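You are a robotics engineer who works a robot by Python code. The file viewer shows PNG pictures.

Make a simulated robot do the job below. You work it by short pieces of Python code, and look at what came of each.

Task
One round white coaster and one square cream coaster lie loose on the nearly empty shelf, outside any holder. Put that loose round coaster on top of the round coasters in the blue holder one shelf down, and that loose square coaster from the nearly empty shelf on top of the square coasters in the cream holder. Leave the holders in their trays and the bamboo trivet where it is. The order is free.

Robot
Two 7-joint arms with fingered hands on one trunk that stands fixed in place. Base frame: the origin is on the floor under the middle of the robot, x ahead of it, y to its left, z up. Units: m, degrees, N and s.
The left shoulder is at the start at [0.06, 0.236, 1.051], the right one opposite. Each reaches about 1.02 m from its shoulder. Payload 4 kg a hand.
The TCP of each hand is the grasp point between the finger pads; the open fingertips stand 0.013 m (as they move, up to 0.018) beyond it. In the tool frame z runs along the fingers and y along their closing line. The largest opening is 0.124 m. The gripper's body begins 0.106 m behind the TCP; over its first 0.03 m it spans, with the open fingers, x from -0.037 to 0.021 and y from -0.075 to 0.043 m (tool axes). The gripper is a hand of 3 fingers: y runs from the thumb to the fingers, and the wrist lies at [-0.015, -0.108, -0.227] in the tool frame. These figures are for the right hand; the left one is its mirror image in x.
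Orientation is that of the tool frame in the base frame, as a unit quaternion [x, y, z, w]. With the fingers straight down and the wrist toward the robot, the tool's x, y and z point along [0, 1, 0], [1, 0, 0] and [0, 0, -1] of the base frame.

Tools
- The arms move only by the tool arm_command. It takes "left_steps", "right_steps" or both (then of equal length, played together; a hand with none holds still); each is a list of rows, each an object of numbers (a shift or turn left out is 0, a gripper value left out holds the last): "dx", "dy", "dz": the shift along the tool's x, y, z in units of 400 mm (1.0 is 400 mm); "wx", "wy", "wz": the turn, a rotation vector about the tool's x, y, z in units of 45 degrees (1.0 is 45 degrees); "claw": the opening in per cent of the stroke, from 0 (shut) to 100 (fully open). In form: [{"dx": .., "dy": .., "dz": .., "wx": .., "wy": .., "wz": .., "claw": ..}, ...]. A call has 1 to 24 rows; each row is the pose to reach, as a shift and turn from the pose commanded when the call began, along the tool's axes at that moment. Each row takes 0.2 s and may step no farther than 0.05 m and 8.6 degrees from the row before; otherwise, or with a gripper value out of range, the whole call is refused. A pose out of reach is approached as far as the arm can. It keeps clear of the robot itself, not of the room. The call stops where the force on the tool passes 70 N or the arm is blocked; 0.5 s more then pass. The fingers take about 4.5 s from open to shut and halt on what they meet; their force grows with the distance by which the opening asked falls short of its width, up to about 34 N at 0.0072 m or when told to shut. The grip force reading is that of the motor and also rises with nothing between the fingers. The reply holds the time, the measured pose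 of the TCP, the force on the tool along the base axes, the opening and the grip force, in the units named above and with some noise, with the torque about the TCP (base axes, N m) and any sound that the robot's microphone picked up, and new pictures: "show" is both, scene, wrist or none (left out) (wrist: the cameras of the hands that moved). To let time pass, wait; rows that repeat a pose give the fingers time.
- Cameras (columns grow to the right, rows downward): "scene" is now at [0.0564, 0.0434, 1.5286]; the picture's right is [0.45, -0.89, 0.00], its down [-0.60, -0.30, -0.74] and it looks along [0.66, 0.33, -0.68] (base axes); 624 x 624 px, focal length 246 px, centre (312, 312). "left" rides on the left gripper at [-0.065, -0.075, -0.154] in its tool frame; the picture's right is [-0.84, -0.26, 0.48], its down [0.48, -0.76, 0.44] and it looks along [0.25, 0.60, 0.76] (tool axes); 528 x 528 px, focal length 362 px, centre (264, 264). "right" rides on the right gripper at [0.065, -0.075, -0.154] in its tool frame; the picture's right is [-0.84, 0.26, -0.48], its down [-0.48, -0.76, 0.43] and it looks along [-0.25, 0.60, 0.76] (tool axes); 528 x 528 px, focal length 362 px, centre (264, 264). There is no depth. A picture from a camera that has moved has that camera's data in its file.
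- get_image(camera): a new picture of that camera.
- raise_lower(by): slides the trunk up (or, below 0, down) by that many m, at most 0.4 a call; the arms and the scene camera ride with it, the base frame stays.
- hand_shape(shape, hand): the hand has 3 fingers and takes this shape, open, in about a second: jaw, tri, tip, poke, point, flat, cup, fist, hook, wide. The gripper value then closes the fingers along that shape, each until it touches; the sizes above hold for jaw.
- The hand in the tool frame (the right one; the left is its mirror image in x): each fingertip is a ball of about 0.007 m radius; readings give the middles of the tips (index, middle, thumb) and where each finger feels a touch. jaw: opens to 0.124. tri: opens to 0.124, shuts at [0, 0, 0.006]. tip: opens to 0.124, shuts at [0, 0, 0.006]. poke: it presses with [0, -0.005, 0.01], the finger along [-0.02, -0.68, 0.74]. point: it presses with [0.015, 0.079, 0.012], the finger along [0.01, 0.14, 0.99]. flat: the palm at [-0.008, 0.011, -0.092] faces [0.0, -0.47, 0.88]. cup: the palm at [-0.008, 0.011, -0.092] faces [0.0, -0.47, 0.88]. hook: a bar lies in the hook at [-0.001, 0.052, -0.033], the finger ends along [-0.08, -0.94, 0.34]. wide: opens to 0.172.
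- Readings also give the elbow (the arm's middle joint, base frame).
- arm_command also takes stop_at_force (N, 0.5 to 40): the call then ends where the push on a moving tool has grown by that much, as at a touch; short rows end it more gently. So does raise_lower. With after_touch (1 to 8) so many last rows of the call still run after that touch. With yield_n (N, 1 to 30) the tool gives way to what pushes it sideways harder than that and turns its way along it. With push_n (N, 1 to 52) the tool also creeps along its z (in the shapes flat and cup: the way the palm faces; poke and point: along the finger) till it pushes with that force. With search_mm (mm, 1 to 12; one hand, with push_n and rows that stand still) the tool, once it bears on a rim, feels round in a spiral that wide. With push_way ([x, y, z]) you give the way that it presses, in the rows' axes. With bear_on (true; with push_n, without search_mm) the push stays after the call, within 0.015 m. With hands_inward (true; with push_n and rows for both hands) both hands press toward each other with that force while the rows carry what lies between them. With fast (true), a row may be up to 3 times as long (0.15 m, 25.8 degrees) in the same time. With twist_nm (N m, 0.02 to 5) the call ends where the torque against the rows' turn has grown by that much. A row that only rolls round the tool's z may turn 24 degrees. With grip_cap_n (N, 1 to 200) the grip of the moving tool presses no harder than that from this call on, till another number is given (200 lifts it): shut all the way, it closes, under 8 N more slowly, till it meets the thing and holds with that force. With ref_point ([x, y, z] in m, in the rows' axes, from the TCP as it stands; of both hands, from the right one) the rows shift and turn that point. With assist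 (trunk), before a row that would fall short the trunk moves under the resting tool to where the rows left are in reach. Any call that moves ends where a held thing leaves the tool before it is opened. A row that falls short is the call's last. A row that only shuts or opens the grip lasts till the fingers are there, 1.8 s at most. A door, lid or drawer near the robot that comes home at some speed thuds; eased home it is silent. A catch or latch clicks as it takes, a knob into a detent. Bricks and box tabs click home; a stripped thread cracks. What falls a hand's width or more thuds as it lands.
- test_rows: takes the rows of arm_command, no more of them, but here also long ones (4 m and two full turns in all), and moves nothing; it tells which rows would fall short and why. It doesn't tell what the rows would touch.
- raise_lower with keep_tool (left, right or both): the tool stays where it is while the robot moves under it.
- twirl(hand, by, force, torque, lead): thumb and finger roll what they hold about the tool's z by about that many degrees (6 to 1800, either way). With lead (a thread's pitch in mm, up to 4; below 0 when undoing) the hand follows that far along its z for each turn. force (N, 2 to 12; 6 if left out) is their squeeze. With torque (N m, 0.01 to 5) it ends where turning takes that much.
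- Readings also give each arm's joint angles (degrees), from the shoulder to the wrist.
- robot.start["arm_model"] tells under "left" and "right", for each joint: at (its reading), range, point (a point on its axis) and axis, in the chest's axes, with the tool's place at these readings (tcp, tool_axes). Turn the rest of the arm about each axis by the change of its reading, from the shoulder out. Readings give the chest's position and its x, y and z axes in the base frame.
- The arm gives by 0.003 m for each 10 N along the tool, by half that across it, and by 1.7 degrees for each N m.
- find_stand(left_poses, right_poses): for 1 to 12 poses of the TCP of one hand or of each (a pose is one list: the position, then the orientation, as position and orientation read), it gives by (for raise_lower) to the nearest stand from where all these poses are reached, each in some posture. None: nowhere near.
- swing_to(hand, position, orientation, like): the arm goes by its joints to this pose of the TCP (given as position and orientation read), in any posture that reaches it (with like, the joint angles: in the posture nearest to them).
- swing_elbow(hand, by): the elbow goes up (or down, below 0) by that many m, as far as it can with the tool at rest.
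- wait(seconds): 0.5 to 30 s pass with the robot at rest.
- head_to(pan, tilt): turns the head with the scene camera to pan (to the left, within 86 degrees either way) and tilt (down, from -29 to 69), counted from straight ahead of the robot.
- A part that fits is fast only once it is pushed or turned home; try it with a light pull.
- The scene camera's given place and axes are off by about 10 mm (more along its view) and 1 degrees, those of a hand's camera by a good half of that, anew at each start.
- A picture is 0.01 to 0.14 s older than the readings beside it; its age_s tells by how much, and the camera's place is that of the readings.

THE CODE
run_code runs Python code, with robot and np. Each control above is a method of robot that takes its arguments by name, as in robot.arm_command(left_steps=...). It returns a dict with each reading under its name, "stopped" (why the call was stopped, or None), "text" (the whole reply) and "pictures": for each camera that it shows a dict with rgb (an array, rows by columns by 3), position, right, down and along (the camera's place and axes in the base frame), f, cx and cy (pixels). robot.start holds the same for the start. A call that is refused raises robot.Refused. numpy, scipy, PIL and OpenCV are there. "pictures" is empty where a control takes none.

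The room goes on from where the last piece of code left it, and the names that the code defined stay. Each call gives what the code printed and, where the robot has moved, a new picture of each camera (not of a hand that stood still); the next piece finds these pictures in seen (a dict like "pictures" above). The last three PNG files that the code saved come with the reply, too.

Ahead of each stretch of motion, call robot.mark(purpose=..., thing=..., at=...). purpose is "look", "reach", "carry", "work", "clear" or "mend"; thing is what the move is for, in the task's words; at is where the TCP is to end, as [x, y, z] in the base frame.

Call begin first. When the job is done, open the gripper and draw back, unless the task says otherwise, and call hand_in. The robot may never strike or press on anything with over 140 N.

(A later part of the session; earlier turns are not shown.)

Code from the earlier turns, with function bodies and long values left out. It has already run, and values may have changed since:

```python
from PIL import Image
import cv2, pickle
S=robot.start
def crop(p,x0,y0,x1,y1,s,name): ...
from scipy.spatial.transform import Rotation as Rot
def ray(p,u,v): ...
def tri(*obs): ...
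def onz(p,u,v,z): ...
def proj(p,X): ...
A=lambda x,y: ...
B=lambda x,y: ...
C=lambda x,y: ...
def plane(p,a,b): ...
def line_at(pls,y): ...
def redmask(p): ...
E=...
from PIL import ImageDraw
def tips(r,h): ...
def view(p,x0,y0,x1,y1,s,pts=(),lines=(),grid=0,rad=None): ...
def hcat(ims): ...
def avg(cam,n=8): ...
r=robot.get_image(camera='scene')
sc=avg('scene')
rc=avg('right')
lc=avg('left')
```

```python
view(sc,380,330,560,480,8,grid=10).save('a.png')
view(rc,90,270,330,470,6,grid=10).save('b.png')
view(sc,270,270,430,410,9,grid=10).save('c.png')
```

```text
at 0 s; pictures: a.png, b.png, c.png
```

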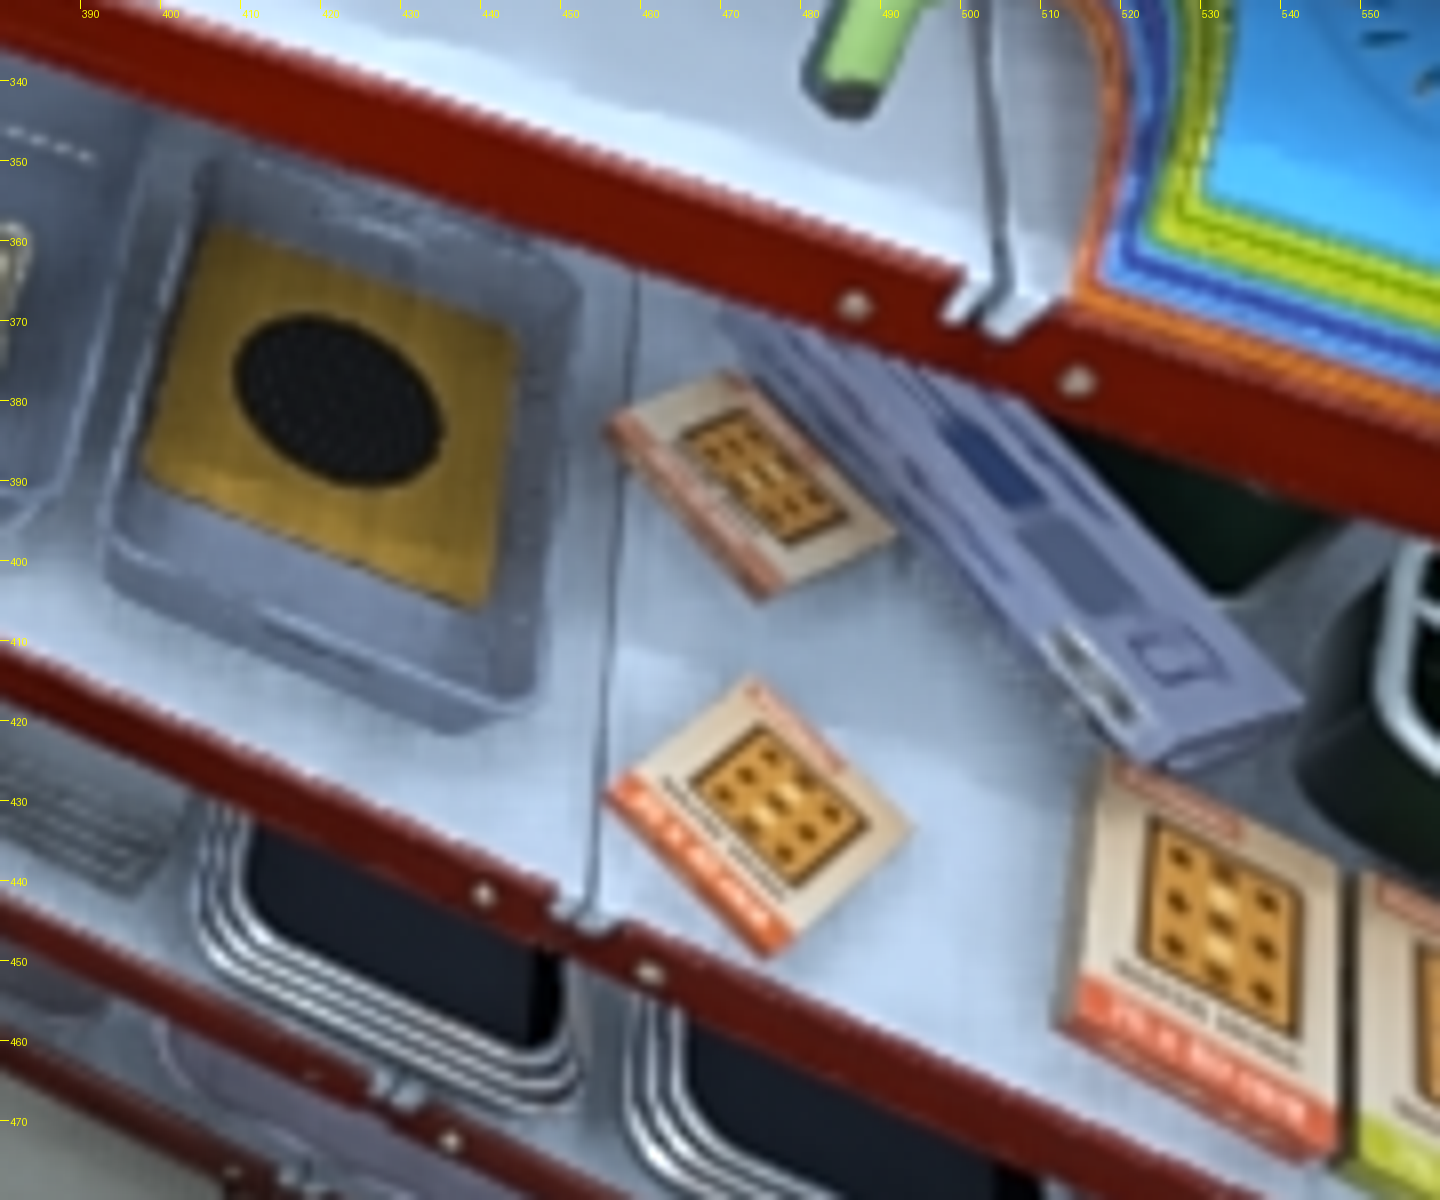

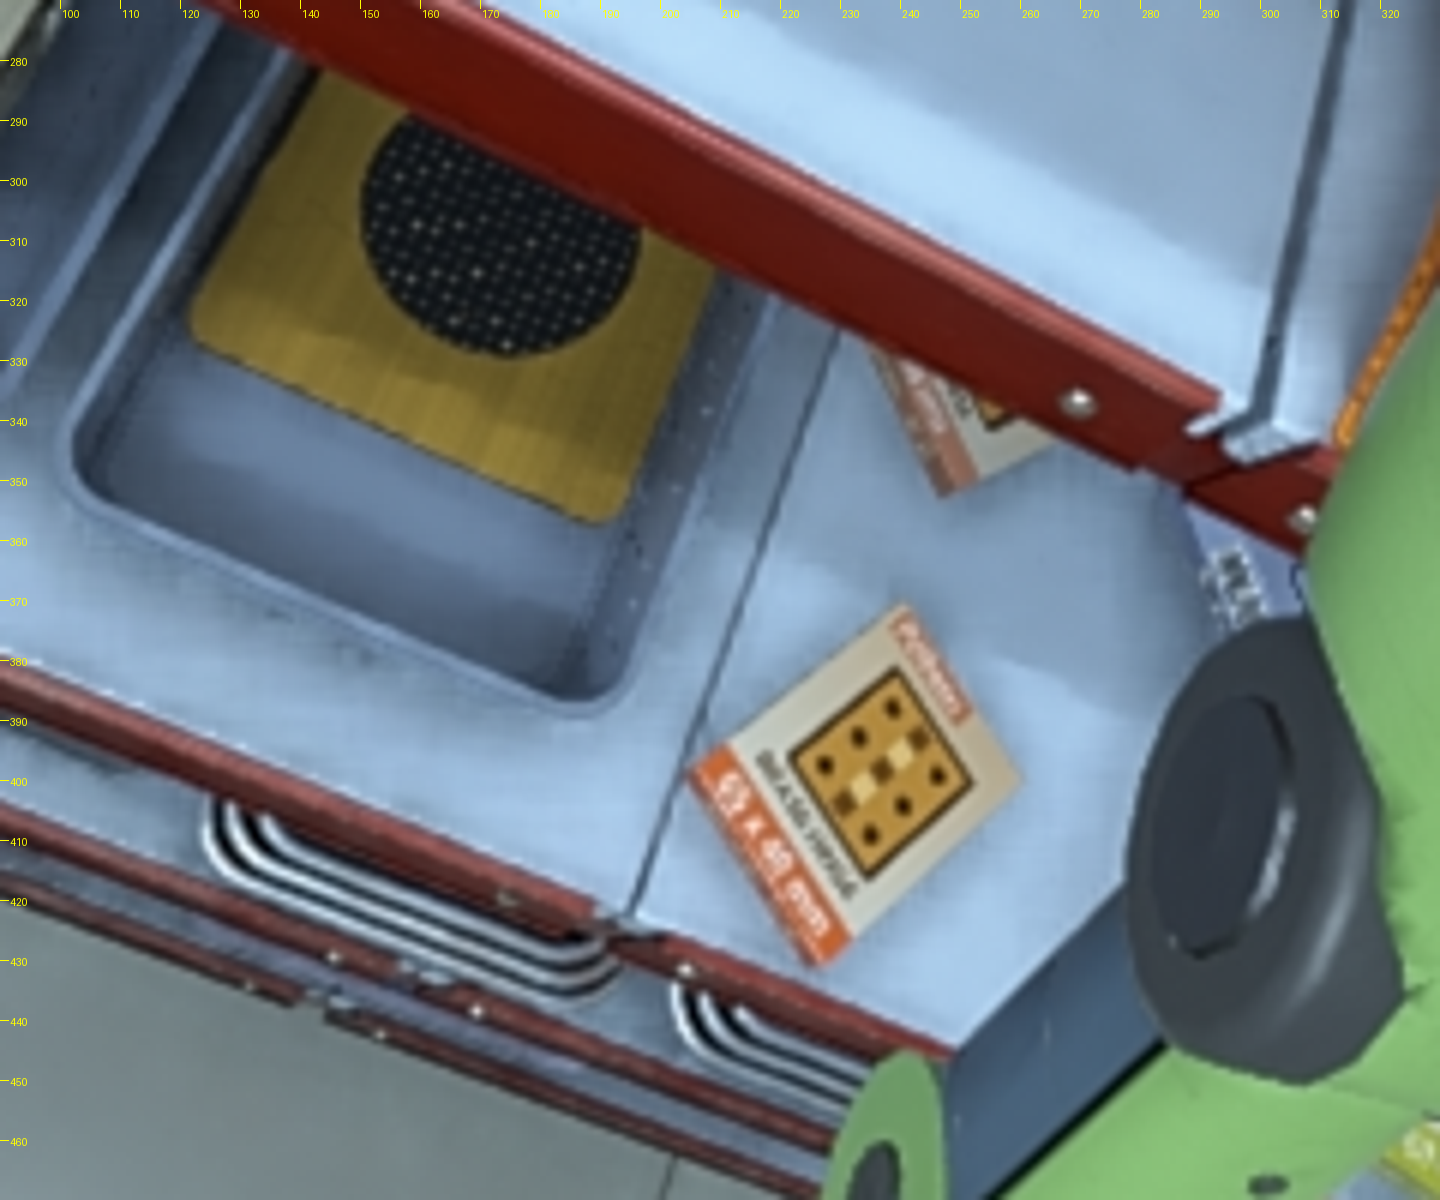

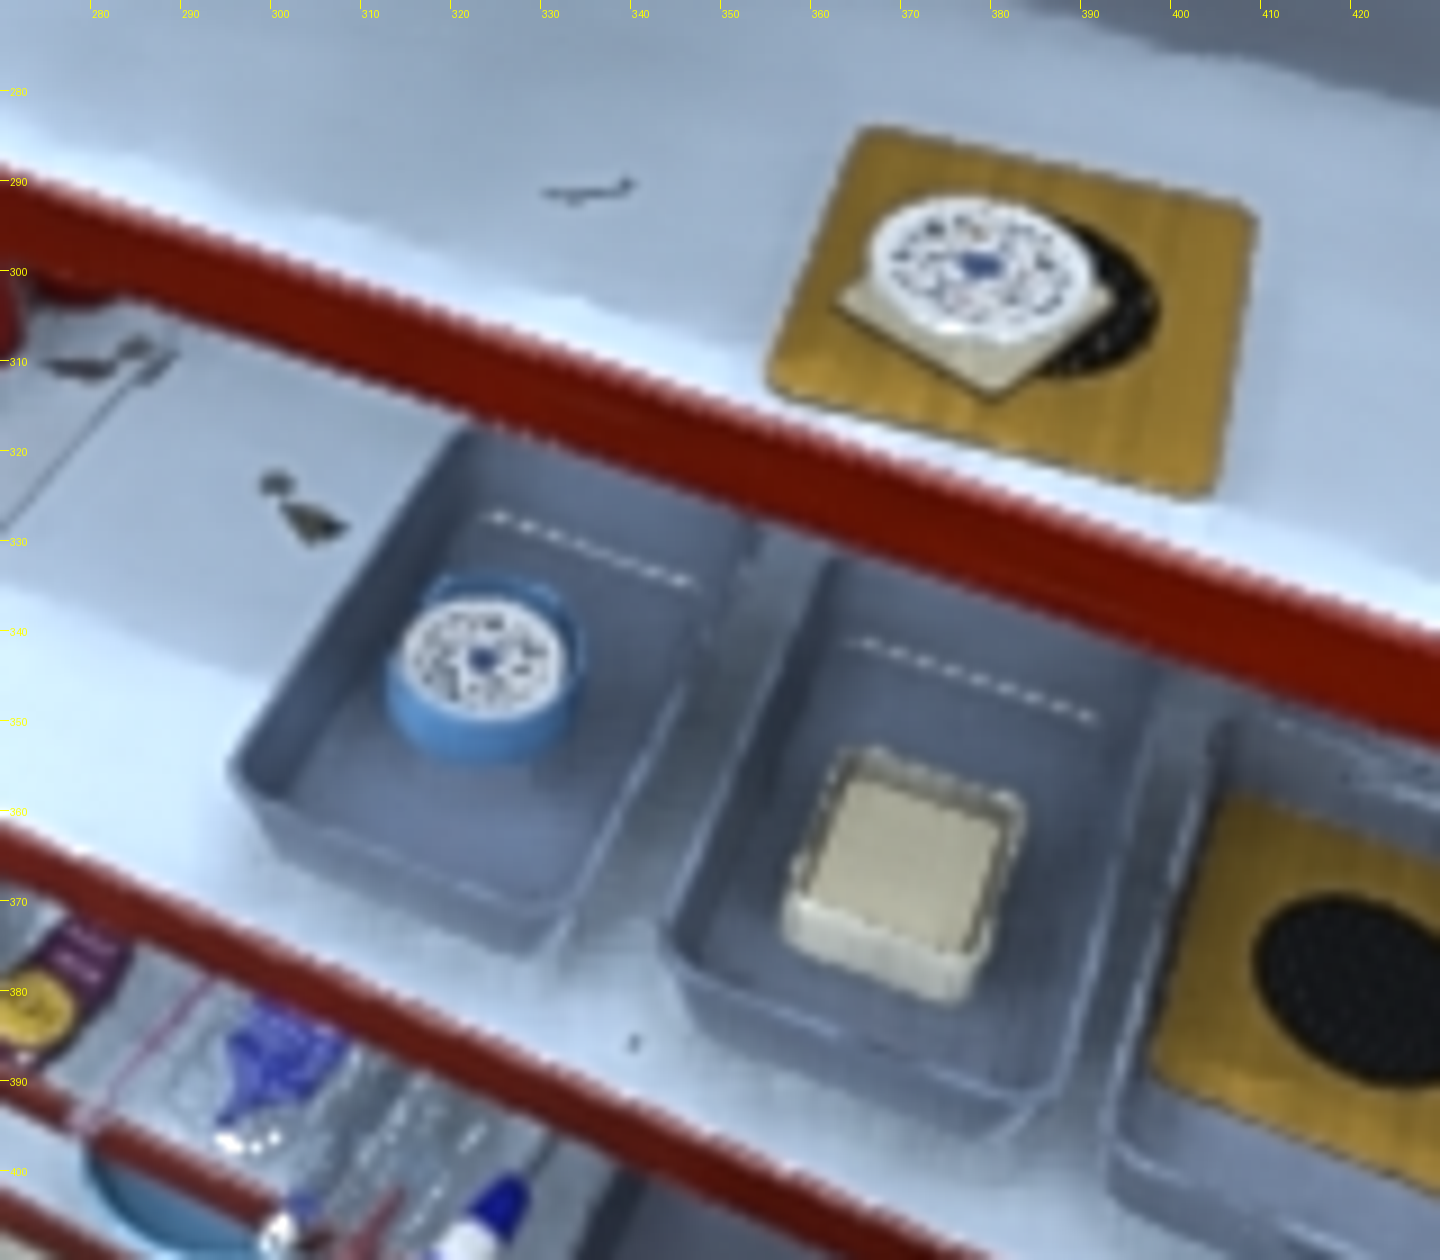

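```python
view(sc,160,240,320,380,9,grid=10).save('d.png')
view(lc,30,360,370,528,4,grid=20).save('e.png')
view(rc,0,70,180,320,6,grid=10).save('f.png')
```

```text
at 0 s; pictures: d.png, e.png, f.png
```

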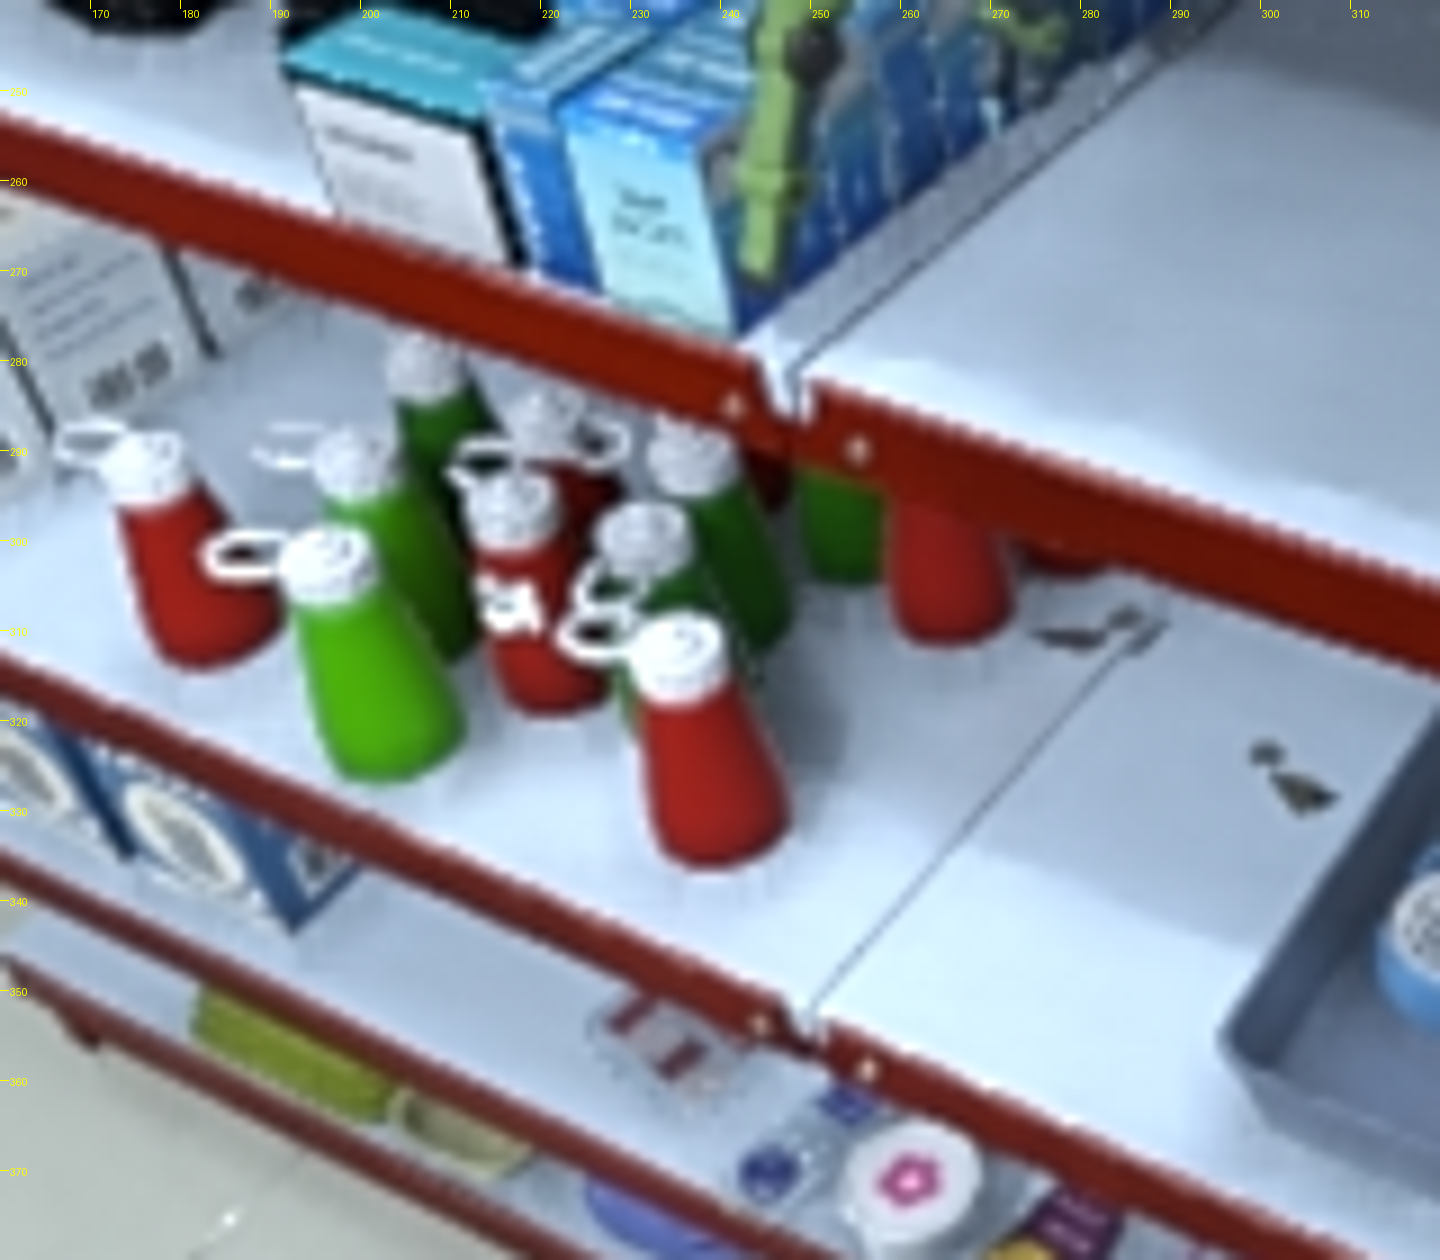

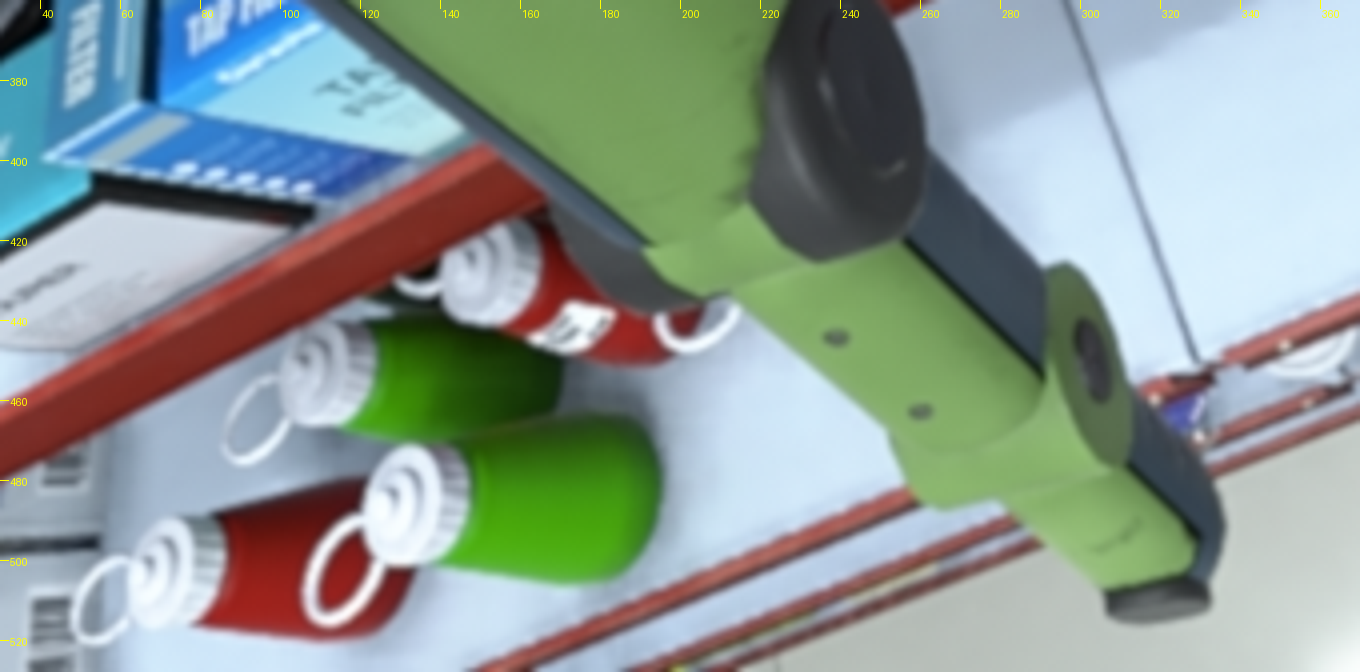

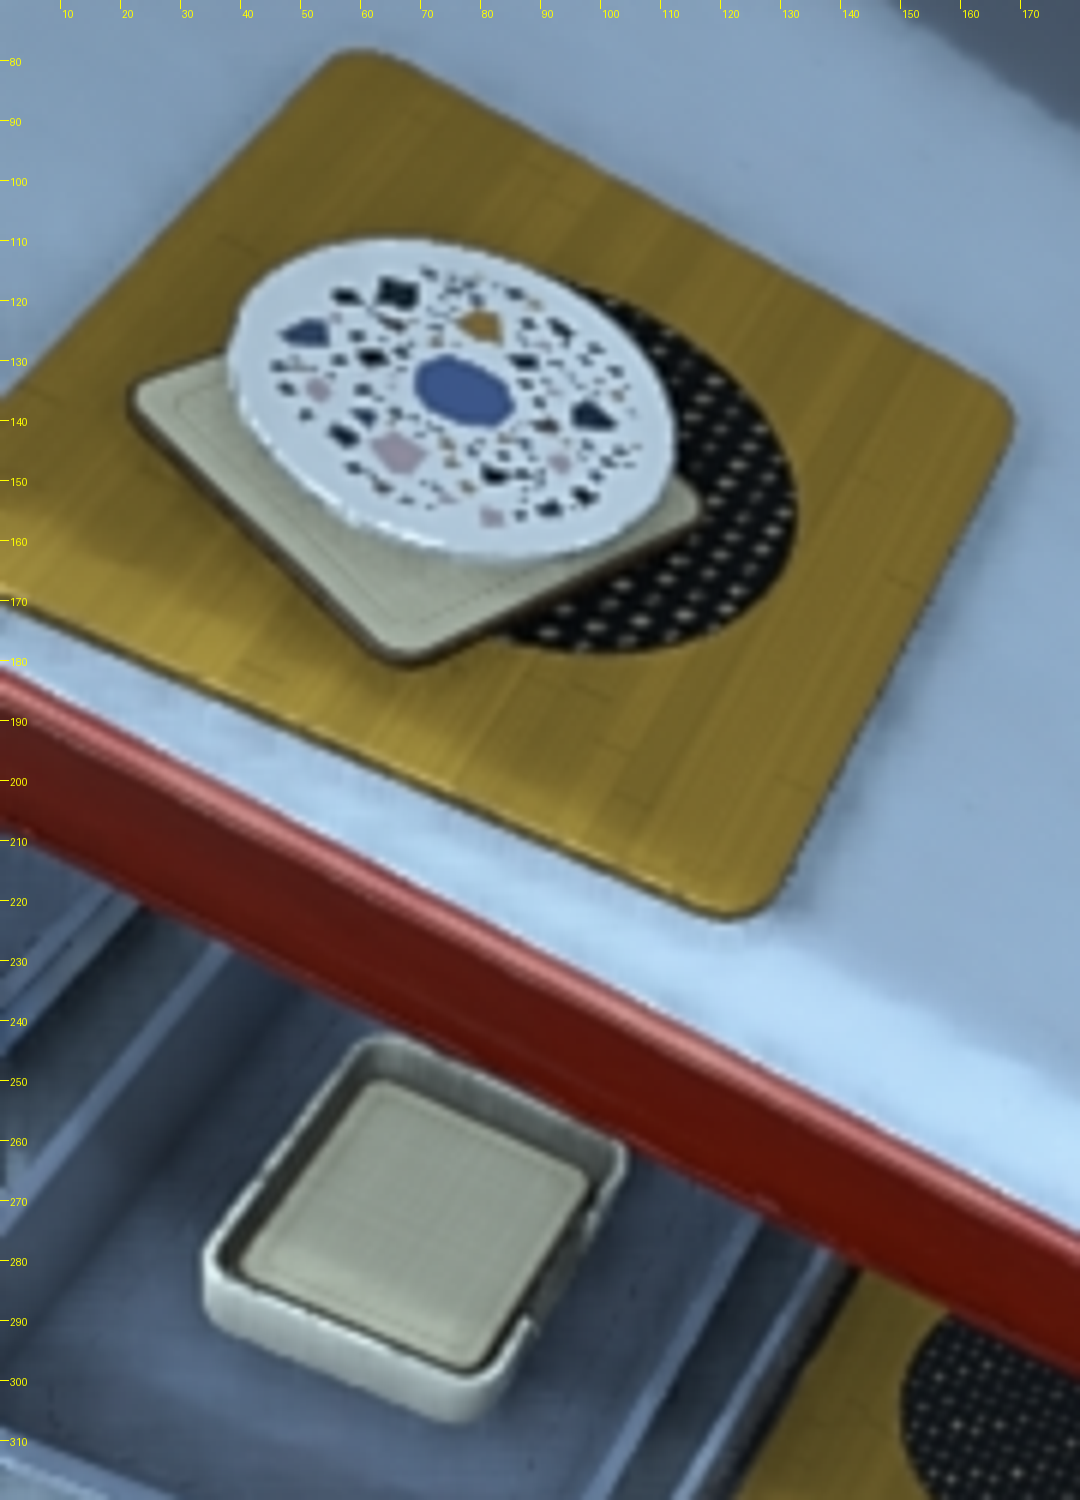

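```python
from scipy.optimize import least_squares
PIC={'s0':('scene',sc),'r0':('right',rc),'l0':('left',lc)}
CAL={k:np.zeros(6) for k in('scene','right','left')}
def corr(p,c):
    M=np.array([p['right'],p['down'],p['along']]).T
    U,_,Vt=np.linalg.svd(M);M=U@Vt
    M2=M@Rot.from_rotvec(c[:3]).as_matrix()
    q=dict(p);q['position']=np.array(p['position'])+M@c[3:];q['right'],q['down'],q['along']=M2.T;return q
def cam(k):return corr(PIC[k][1],CAL[PIC[k][0]])
def mk(k,x0,y0,s):return lambda x,y,sg=0.5:(k,x0+x/s,y0+y/s,sg)
a=mk('s0',380,330,8);b=mk('r0',90,270,6);c=mk('s0',270,270,9);d=mk('s0',160,240,9);e=mk('l0',30,360,4);f=mk('r0',0,70,6);g=mk('l0',348,0,3)
OBS={
'm1':[a(855,305),b(1077,402)],'m2':[a(1077,381),b(1304,518)],
'l1':[a(485,893),b(506,898)],'l2':[a(649,971),b(685,970)],'k2':[a(451,1139),b(477,1011)],
'h1':[a(762,724),b(895,665)],'h2':[a(870,822),b(974,783)],'h3':[a(797,888),b(868,883)],'h4':[a(689,785),b(787,757)],
'h5':[a(793,547),b(994,432)],
'rdot':[c(981,265),f(464,391)],
'bdot':[c(484,659),g(235,860)],
'scr':[c(627,184),g(223,455)],
'l3':[d(867,1069),e(1284,346)],'l4':[d(760,1023),e(1155,400)],
'box1':[d(478,86,1),e(42,159,1)],'box2':[d(459,124,1),e(103,203,1)],
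'ring':[d(243,553,1),e(345,570,1)],
'cream':[c(908,868,1),f(415,1222,1)],
}
KN=[] # known points
tl,tr=tips(S,'left'),tips(S,'right')
KN+=[(tr[0],('s0',479.2,294.2,.7)),(tr[1],('s0',488.2,296.3,.7)),(tr[2],('s0',484.7,339,1.2)),(tl[2],('s0',244.8,268.5,1.)),(tl[0],('s0',274.6,249.5,1.5)),
     (tr[0],('r0',279.8,244,1.)),(tr[1],('r0',302.2,256.7,1.)),(tl[0],('l0',248.8,234.6,1.)),(tl[1],('l0',226.6,248.3,1.))]
SAMEZ=[['l1','l2','l3','l4'],['m1','m2'],['h1','h2','h3','h4']]
SAMEX=[['l1','l2','l3','l4'],['m1','m2']]
from scipy.ndimage import map_coordinates
def edge(p,u,v,w=3):
    im=p['rgb'].astype(float);vs=np.arange(v-w,v+w+.01,.1)
    pr=map_coordinates(im[...,1],[vs-.5,np.full_like(vs,u-.5)],order=1)
    m=(pr[0]+pr[-1])/2;i=np.argmin(abs(pr-m));return vs[i]
def L_(k,pts):return [(k,u+.5,edge(PIC[k][1],u+.5,v)) for u,v in pts]
LINES={
'topbot':L_('s0',[(320,226),(350,232),(380,239),(410,245),(440,251),(470,257)])+L_('r0',[(200,38),(250,74),(300,111),(350,147)])+L_('l0',[(160,63),(210,22)]),
'midtop':L_('s0',[(260,285),(290,295),(320,305),(350,315),(410,334),(440,344),(470,354)])+L_('r0',[(50,208),(100,235),(150,260),(200,286),(250,313)])+L_('l0',[(260,337),(310,310),(360,282),(410,256),(460,229),(520,196)]),
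'midbot':L_('s0',[(290,305),(350,326),(380,336),(410,347),(440,357)])+L_('r0',[(5,210),(50,234),(110,265),(220,320)])+L_('l0',[(270,355),(310,334),(360,308),(470,251)]),
'lowtop':L_('s0',[(260,357),(290,370),(320,384),(350,397),(380,410),(410,424)])+L_('r0',[(50,363),(100,383),(150,404)])+L_('l0',[(360,437),(410,416),(460,394),(520,369)]),
}
def BA(verbose=True):
    names=list(OBS);ln=list(LINES);cs=list(CAL)
    X0=[tri(*[(cam(o[0]),o[1],o[2]) for o in OBS[n]])[0] for n in names]
    L0={'topbot':[.68,1.23],'midtop':[.7,.92],'midbot':[.7,.87],'lowtop':[.6,.55]}
    x0=np.r_[np.concatenate([CAL[k] for k in cs]),0,np.ravel(X0),np.ravel([L0.get(k,[.7,1.2]) for k in ln])]
    def un(x):
        C={k:x[6*i:6*i+6] for i,k in enumerate(cs)};yaw=x[18]
        X=dict(zip(names,x[19:19+3*len(names)].reshape(-1,3)));Ls=dict(zip(ln,x[19+3*len(names):].reshape(-1,2)));return C,yaw,X,Ls
    def res(x,lab=None):
        C,yaw,X,Ls=un(x);cm={k:corr(p,C[t]) for k,(t,p) in PIC.items()};r=[]
        def add(n,v):
            v=np.atleast_1d(v);r.extend(v)
            if lab is not None:lab.extend([n]*len(v))
        for k in cs:
            s=1 if k=='scene' else .6
            add('prior'+k,C[k]/(s*np.array([.011,.011,.011,.006,.006,.012])))
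        for n in names:
            for k,u,v,sg in OBS[n]:add(n+k,(proj(cm[k],X[n])-[u,v])/sg)
        for P,(k,u,v,sg) in KN:add('kn'+k,(proj(cm[k],P)-[u,v])/sg)
        for G in SAMEZ:
            z=np.array([X[n][2] for n in G]);add('z'+G[0],(z-z.mean())/.001)
        for G in SAMEX:
            z=np.array([X[n][0]-yaw*X[n][1] for n in G]);add('x'+G[0],(z-z.mean())/.002)
        for n in ln:
            for k,u,v in LINES[n]:
                p=cm[k];P=np.array([Ls[n][0],0,Ls[n][1]])-p['position'];nn=np.cross(P,[yaw,1,0])
                l=np.array([nn@p['right'],nn@p['down'],nn@p['along']])
                add(n+k,(l@[u-p['cx'],v-p['cy'],p['f']])/np.hypot(l[0],l[1])/.8)
        return np.array(r)
    o=least_squares(res,x0,loss='soft_l1',f_scale=2,x_scale=.01)
    C,yaw,X,Ls=un(o.x);CAL.update(C);lab=[];rr=res(o.x,lab)
    sd=np.sqrt(np.diag(np.linalg.inv(o.jac.T@o.jac)));Cs,ys,Xs,Lss=un(sd)
    if verbose:
        print('rms',rr.std(),'worst',[(lab[i],round(rr[i],1)) for i in np.argsort(-abs(rr))[:8]])
        for k in cs:print(k,np.degrees(C[k][:3]),C[k][3:],'sd',np.degrees(Cs[k][:3]),Cs[k][3:])
        print('yaw',np.degrees(yaw))
        for n in names:print(n,X[n],Xs[n])
        for n in ln:print(n,Ls[n],Lss[n])
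    return X,Ls
X,Ls=BA()
```

```text
rms 0.352871730753137 worst [('priorleft', np.float64(1.5)), ('priorleft', np.float64(1.4)), ('kns0', np.float64(1.2)), ('box2s0', np.float64(1.0)), ('scrs0', np.float64(-0.9)), ('priorscene', np.float64(0.9)), ('knl0', np.float64(-0.9)), ('box2s0', np.float64(0.9))]
scene [ 0.3726 -0.2599 -0.3405] [ 0.0015 -0.0039  0.0109] sd [0.2503 0.2047 0.167 ] [0.0031 0.003  0.0022]
right [-0.0146  0.2225  0.1836] [-0.001 -0.001  0.   ] sd [0.2402 0.2183 0.1389] [0.0011 0.001  0.0032]
left [0.1639 0.1743 0.5818] [ 0.0004  0.0051 -0.0037] sd [0.2466 0.2674 0.1802] [0.0012 0.0011 0.0036]
yaw -0.23350272425098464
m1 [ 0.6799 -0.2162  0.9175] [0.004  0.003  0.0056]
m2 [ 0.6802 -0.286   0.9175] [0.0041 0.0037 0.0055]
l1 [ 0.5961 -0.214   0.5623] [0.0042 0.0036 0.0091]
l2 [ 0.5964 -0.2843  0.5622] [0.0043 0.0043 0.0091]
k2 [ 0.5992 -0.2832  0.3032] [0.0059 0.0059 0.017 ]
h1 [ 0.7125 -0.31    0.606 ] [0.0055 0.0049 0.0097]
h2 [ 0.6848 -0.3541  0.606 ] [0.0052 0.0054 0.0097]
h3 [ 0.6373 -0.3247  0.6061] [0.0047 0.005  0.0097]
h4 [ 0.6656 -0.2807  0.606 ] [0.005  0.0045 0.0097]
h5 [ 0.8153 -0.3203  0.6089] [0.0085 0.0064 0.0137]
rdot [0.7882 0.1453 0.9641] [0.0065 0.0024 0.0071]
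bdot [0.7835 0.3498 0.6203] [0.0056 0.0026 0.0095]
scr [0.796  0.298  0.9485] [0.0046 0.0018 0.0052]
l3 [0.5926 0.6173 0.5622] [0.0038 0.0045 0.0091]
l4 [0.5921 0.6875 0.5622] [0.0039 0.0053 0.0091]
box1 [0.6913 0.8155 1.046 ] [0.0102 0.0184 0.0124]
box2 [0.683  0.8202 1.0231] [0.0098 0.0186 0.0134]
ring [0.6323 1.0426 0.7279] [0.006  0.0176 0.0157]
cream [0.7576 0.111  0.622 ] [0.0096 0.0037 0.0188]
topbot [0.637  1.2588] [0.0096 0.0049]
midtop [0.6861 0.9435] [0.0039 0.0054]
midbot [0.6775 0.9004] [0.004 0.006]
lowtop [0.6011 0.5815] [0.004  0.0094]
at 0 s; pictures: none, as the robot has not moved
```

```python
s0,r0,l0=cam('s0'),cam('r0'),cam('l0')
view(sc,470,150,624,310,7,grid=10).save('a.png')
def ortho(p,cx,cy,z,half=.08,px=640,circles=(),polys=()):
    t=(np.arange(px)+.5)/px*2*half-half
    Y,Xx=np.meshgrid(cy-t,cx-t);uv=proj(p,np.stack([Xx,Y,np.full_like(Y,z)],-1)).astype(np.float32)-.5
    im=Image.fromarray(cv2.remap(p['rgb'],uv[...,0],uv[...,1],cv2.INTER_CUBIC));d=ImageDraw.Draw(im);k=px/2/half
    st=.02 if half<.15 else .05
    for x in np.arange(np.ceil((cx-half)/st),(cx+half)/st)*st:
        v=(cx+half-x)*k;d.line([(0,v),(8,v)],fill='yellow');d.text((10,v-5),'%.2f'%x,fill='yellow')
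    for y in np.arange(np.ceil((cy-half)/st),(cy+half)/st)*st:
        u=(cy+half-y)*k;d.line([(u,0),(u,8)],fill='yellow');d.text((u-10,10),'%.2f'%y,fill='yellow')
    for x,y,r in circles:
        u=(cy+half-y)*k;v=(cx+half-x)*k;d.ellipse([u-r*k,v-r*k,u+r*k,v+r*k],outline='magenta')
    for P in polys:d.line([((cy+half-q[1])*k,(cx+half-q[0])*k) for q in P],fill='magenta')
    return im
hcat([ortho(r0,.78,.14,.964),ortho(s0,.78,.14,.964)]).save('b.png')
def vcat(ims):
    W=max(i.width for i in ims);H=sum(i.height for i in ims);o=Image.new('RGB',(W,H));y=0
    for i in ims:o.paste(i,(0,y));y+=i.height
    return o
vcat([hcat([ortho(l0,.7835,.35,.62),ortho(s0,.7835,.35,.62)]),hcat([ortho(r0,.7576,.111,.62),ortho(s0,.7576,.111,.62)])]).save('c.png')
for nm,p,pts in(('r top',r0,[(336,0),(528,166)]),('r bevel',r0,[(302,0),(505,166)]),('r bot',r0,[(200.5,38),(350.5,147)]),('s top',s0,[(260.5,193),(470.5,231)]),('s bot',s0,[(320.5,226),(470.5,257)]),('l bot',l0,[(160.5,63),(210.5,22)])):
    n,cc=plane(p,*pts);y={'r':-.05,'s':.1,'l':.4}[nm[0]]
    print(nm,[(x,round((cc-n[0]*x-n[1]*y)/n[2],3)) for x in(.6,.64,.68,.72)])
```

```text
r top [(0.6, np.float64(1.323)), (0.64, np.float64(1.311)), (0.68, np.float64(1.3)), (0.72, np.float64(1.288))]
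r bevel [(0.6, np.float64(1.316)), (0.64, np.float64(1.303)), (0.68, np.float64(1.289)), (0.72, np.float64(1.276))]
r bot [(0.6, np.float64(1.279)), (0.64, np.float64(1.257)), (0.68, np.float64(1.235)), (0.72, np.float64(1.213))]
s top [(0.6, np.float64(1.327)), (0.64, np.float64(1.312)), (0.68, np.float64(1.297)), (0.72, np.float64(1.283))]
s bot [(0.6, np.float64(1.276)), (0.64, np.float64(1.258)), (0.68, np.float64(1.239)), (0.72, np.float64(1.221))]
l bot [(0.6, np.float64(1.271)), (0.64, np.float64(1.257)), (0.68, np.float64(1.243)), (0.72, np.float64(1.229))]
at 0 s; pictures: a.png, b.png, c.png
```

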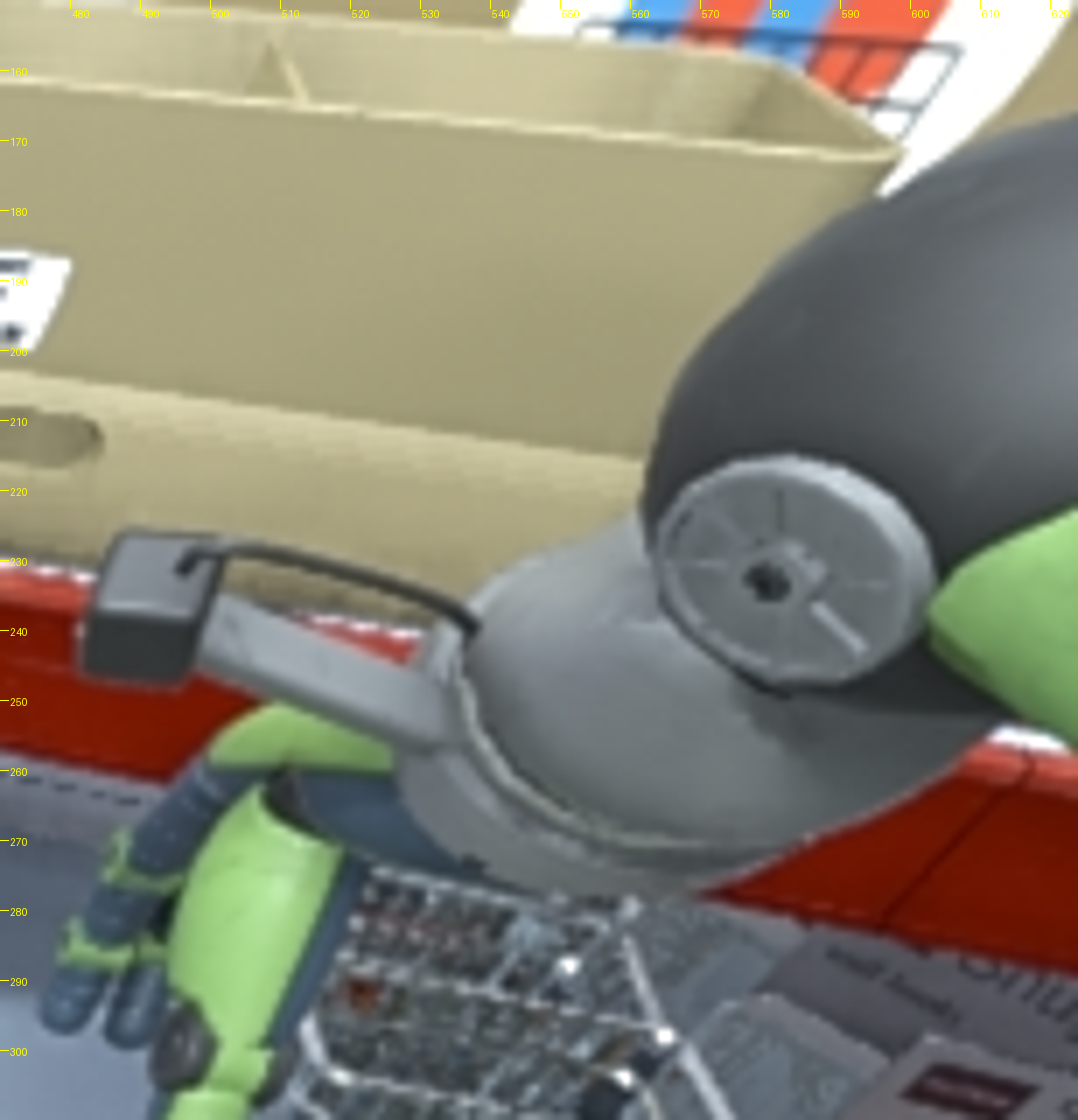

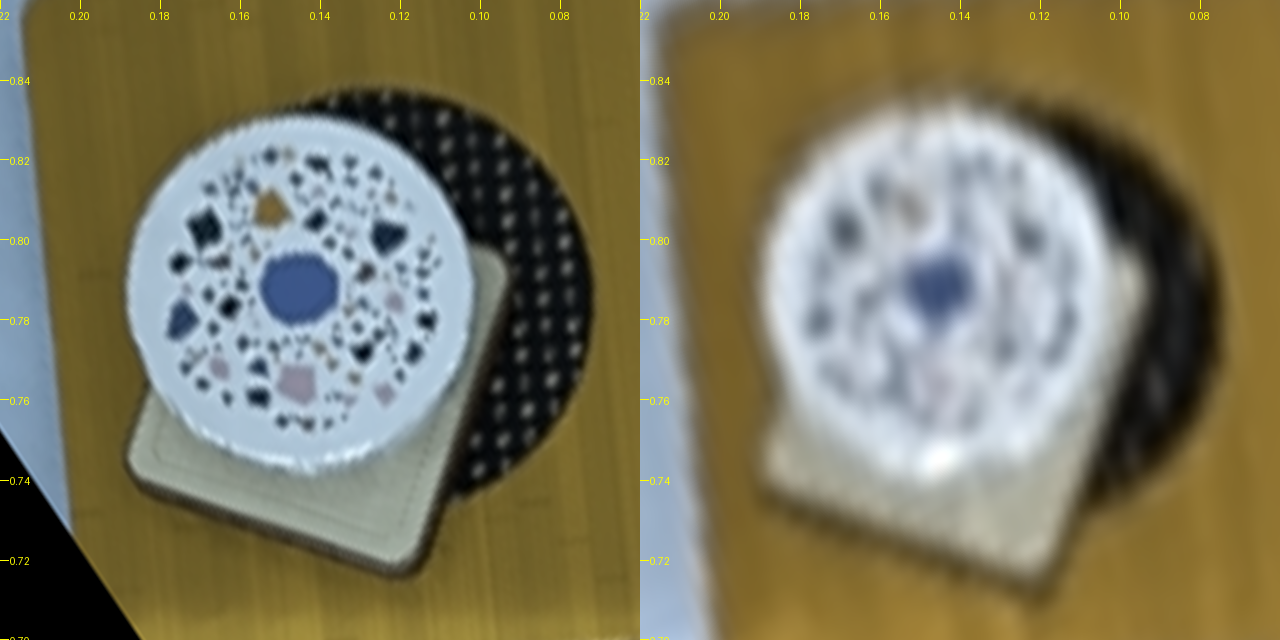

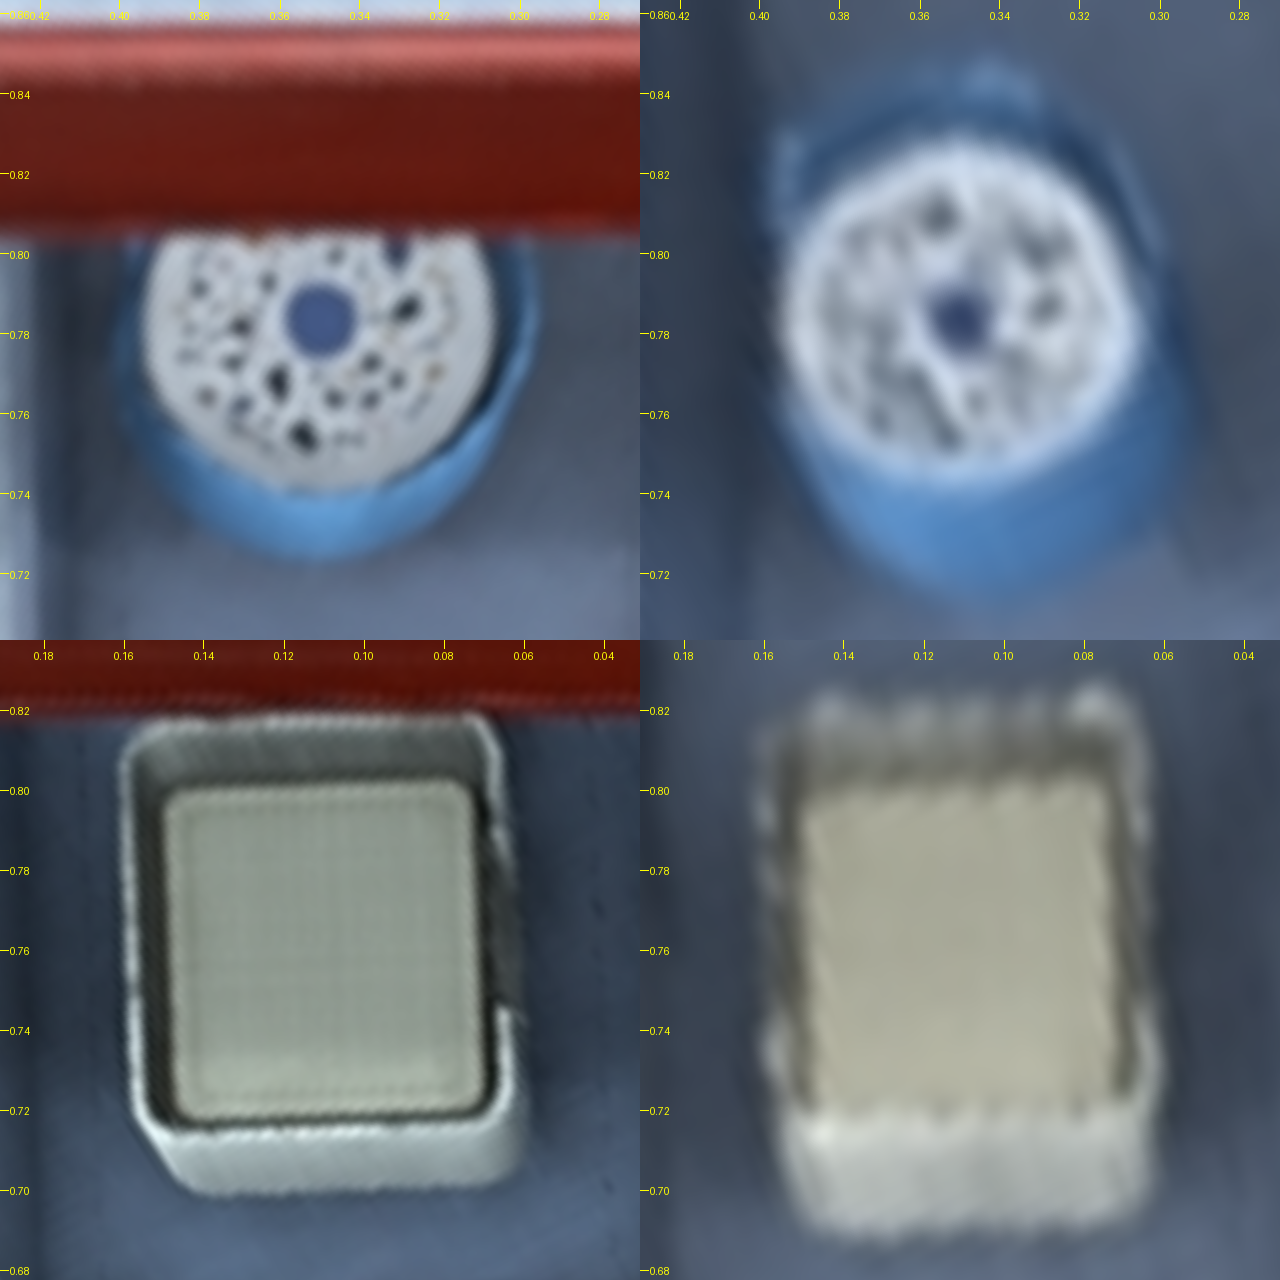

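```python
def ony(p,u,v,y):
    o,d_=ray(p,u,v);return o+d_*(y-o[1])/d_[1]
print(ony(s0,617.5,259,-.251),ony(s0,595,283,-.251))
AM=S['arm_model']
def fk(h,q,chest=None,axes=None):
    m=AM[h];pts=np.array(m['point'],float);ax=np.array(m['axis'],float);ax/=np.linalg.norm(ax,axis=1)[:,None]
    R=np.eye(3);t=np.zeros(3);J=[];Ax=[]
    for i in range(7):
        J.append(R@pts[i]+t);Ax.append(R@ax[i])
        Ri=Rot.from_rotvec(ax[i]*np.radians(q[i]-m['at'][i])).as_matrix()
        t=R@(pts[i]-Ri@pts[i])+t;R=R@Ri
    ch=np.array(S['chest position'] if chest is None else chest)
    return np.array(J)+ch,np.array(Ax),R@np.array(m['tcp'])+t+ch,R@np.array(m['tool_axes']).T
for h in('left','right'):
    J,Ax,t,R=fk(h,S[h+'_joint angles']);print(h,J,t)
J,Ax,t,R=fk('right',S['right_joint angles']);Jl,Axl,_,_=fk('left',S['left_joint angles'])
def sph(p,C,r):
    o=np.array(p['position']);d_=C-o;D=np.linalg.norm(d_);d_/=D;u=np.cross(d_,[0,0,1]);u/=np.linalg.norm(u);v=np.cross(d_,u)
    th=np.linspace(0,2*np.pi,60)[:,None];rr=r*np.sqrt(1-r*r/D/D)
    return C-d_*r*r/D+rr*(np.cos(th)*u+np.sin(th)*v)
view(s0,440,130,624,350,5,pts=list(J[5:]),lines=[sph(s0,J[5],.04),sph(s0,J[5],.055),sph(s0,J[6],.04)]).save('a.png')
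view(s0,0,120,300,320,4,pts=list(Jl[3:]),lines=[sph(s0,Jl[5],.04),sph(s0,Jl[5],.055),sph(s0,Jl[6],.04),sph(s0,Jl[4],.055),sph(s0,Jl[3],.06)]).save('b.png')
```

```text
[ 0.643  -0.251   1.3072] [ 0.6429 -0.251   1.2568]
left [[0.0603 0.1769 0.8905]
 [0.0601 0.2358 1.0522]
 [0.062  0.2772 1.1641]
 [0.1037 0.3845 1.4204]
 [0.2202 0.4283 1.4341]
 [0.4602 0.4907 1.3859]
 [0.5024 0.4907 1.3302]] [0.5682 0.4756 1.1595]
right [[ 0.0603 -0.1762  0.8903]
 [ 0.0601 -0.2353  1.0519]
 [ 0.0667 -0.2721  1.1652]
 [ 0.1134 -0.3345  1.4353]
 [ 0.213  -0.264   1.4634]
 [ 0.4046 -0.1008  1.4434]
 [ 0.4468 -0.1007  1.3875]] [ 0.5123 -0.0854  1.2168]
at 0 s; pictures: a.png, b.png
```

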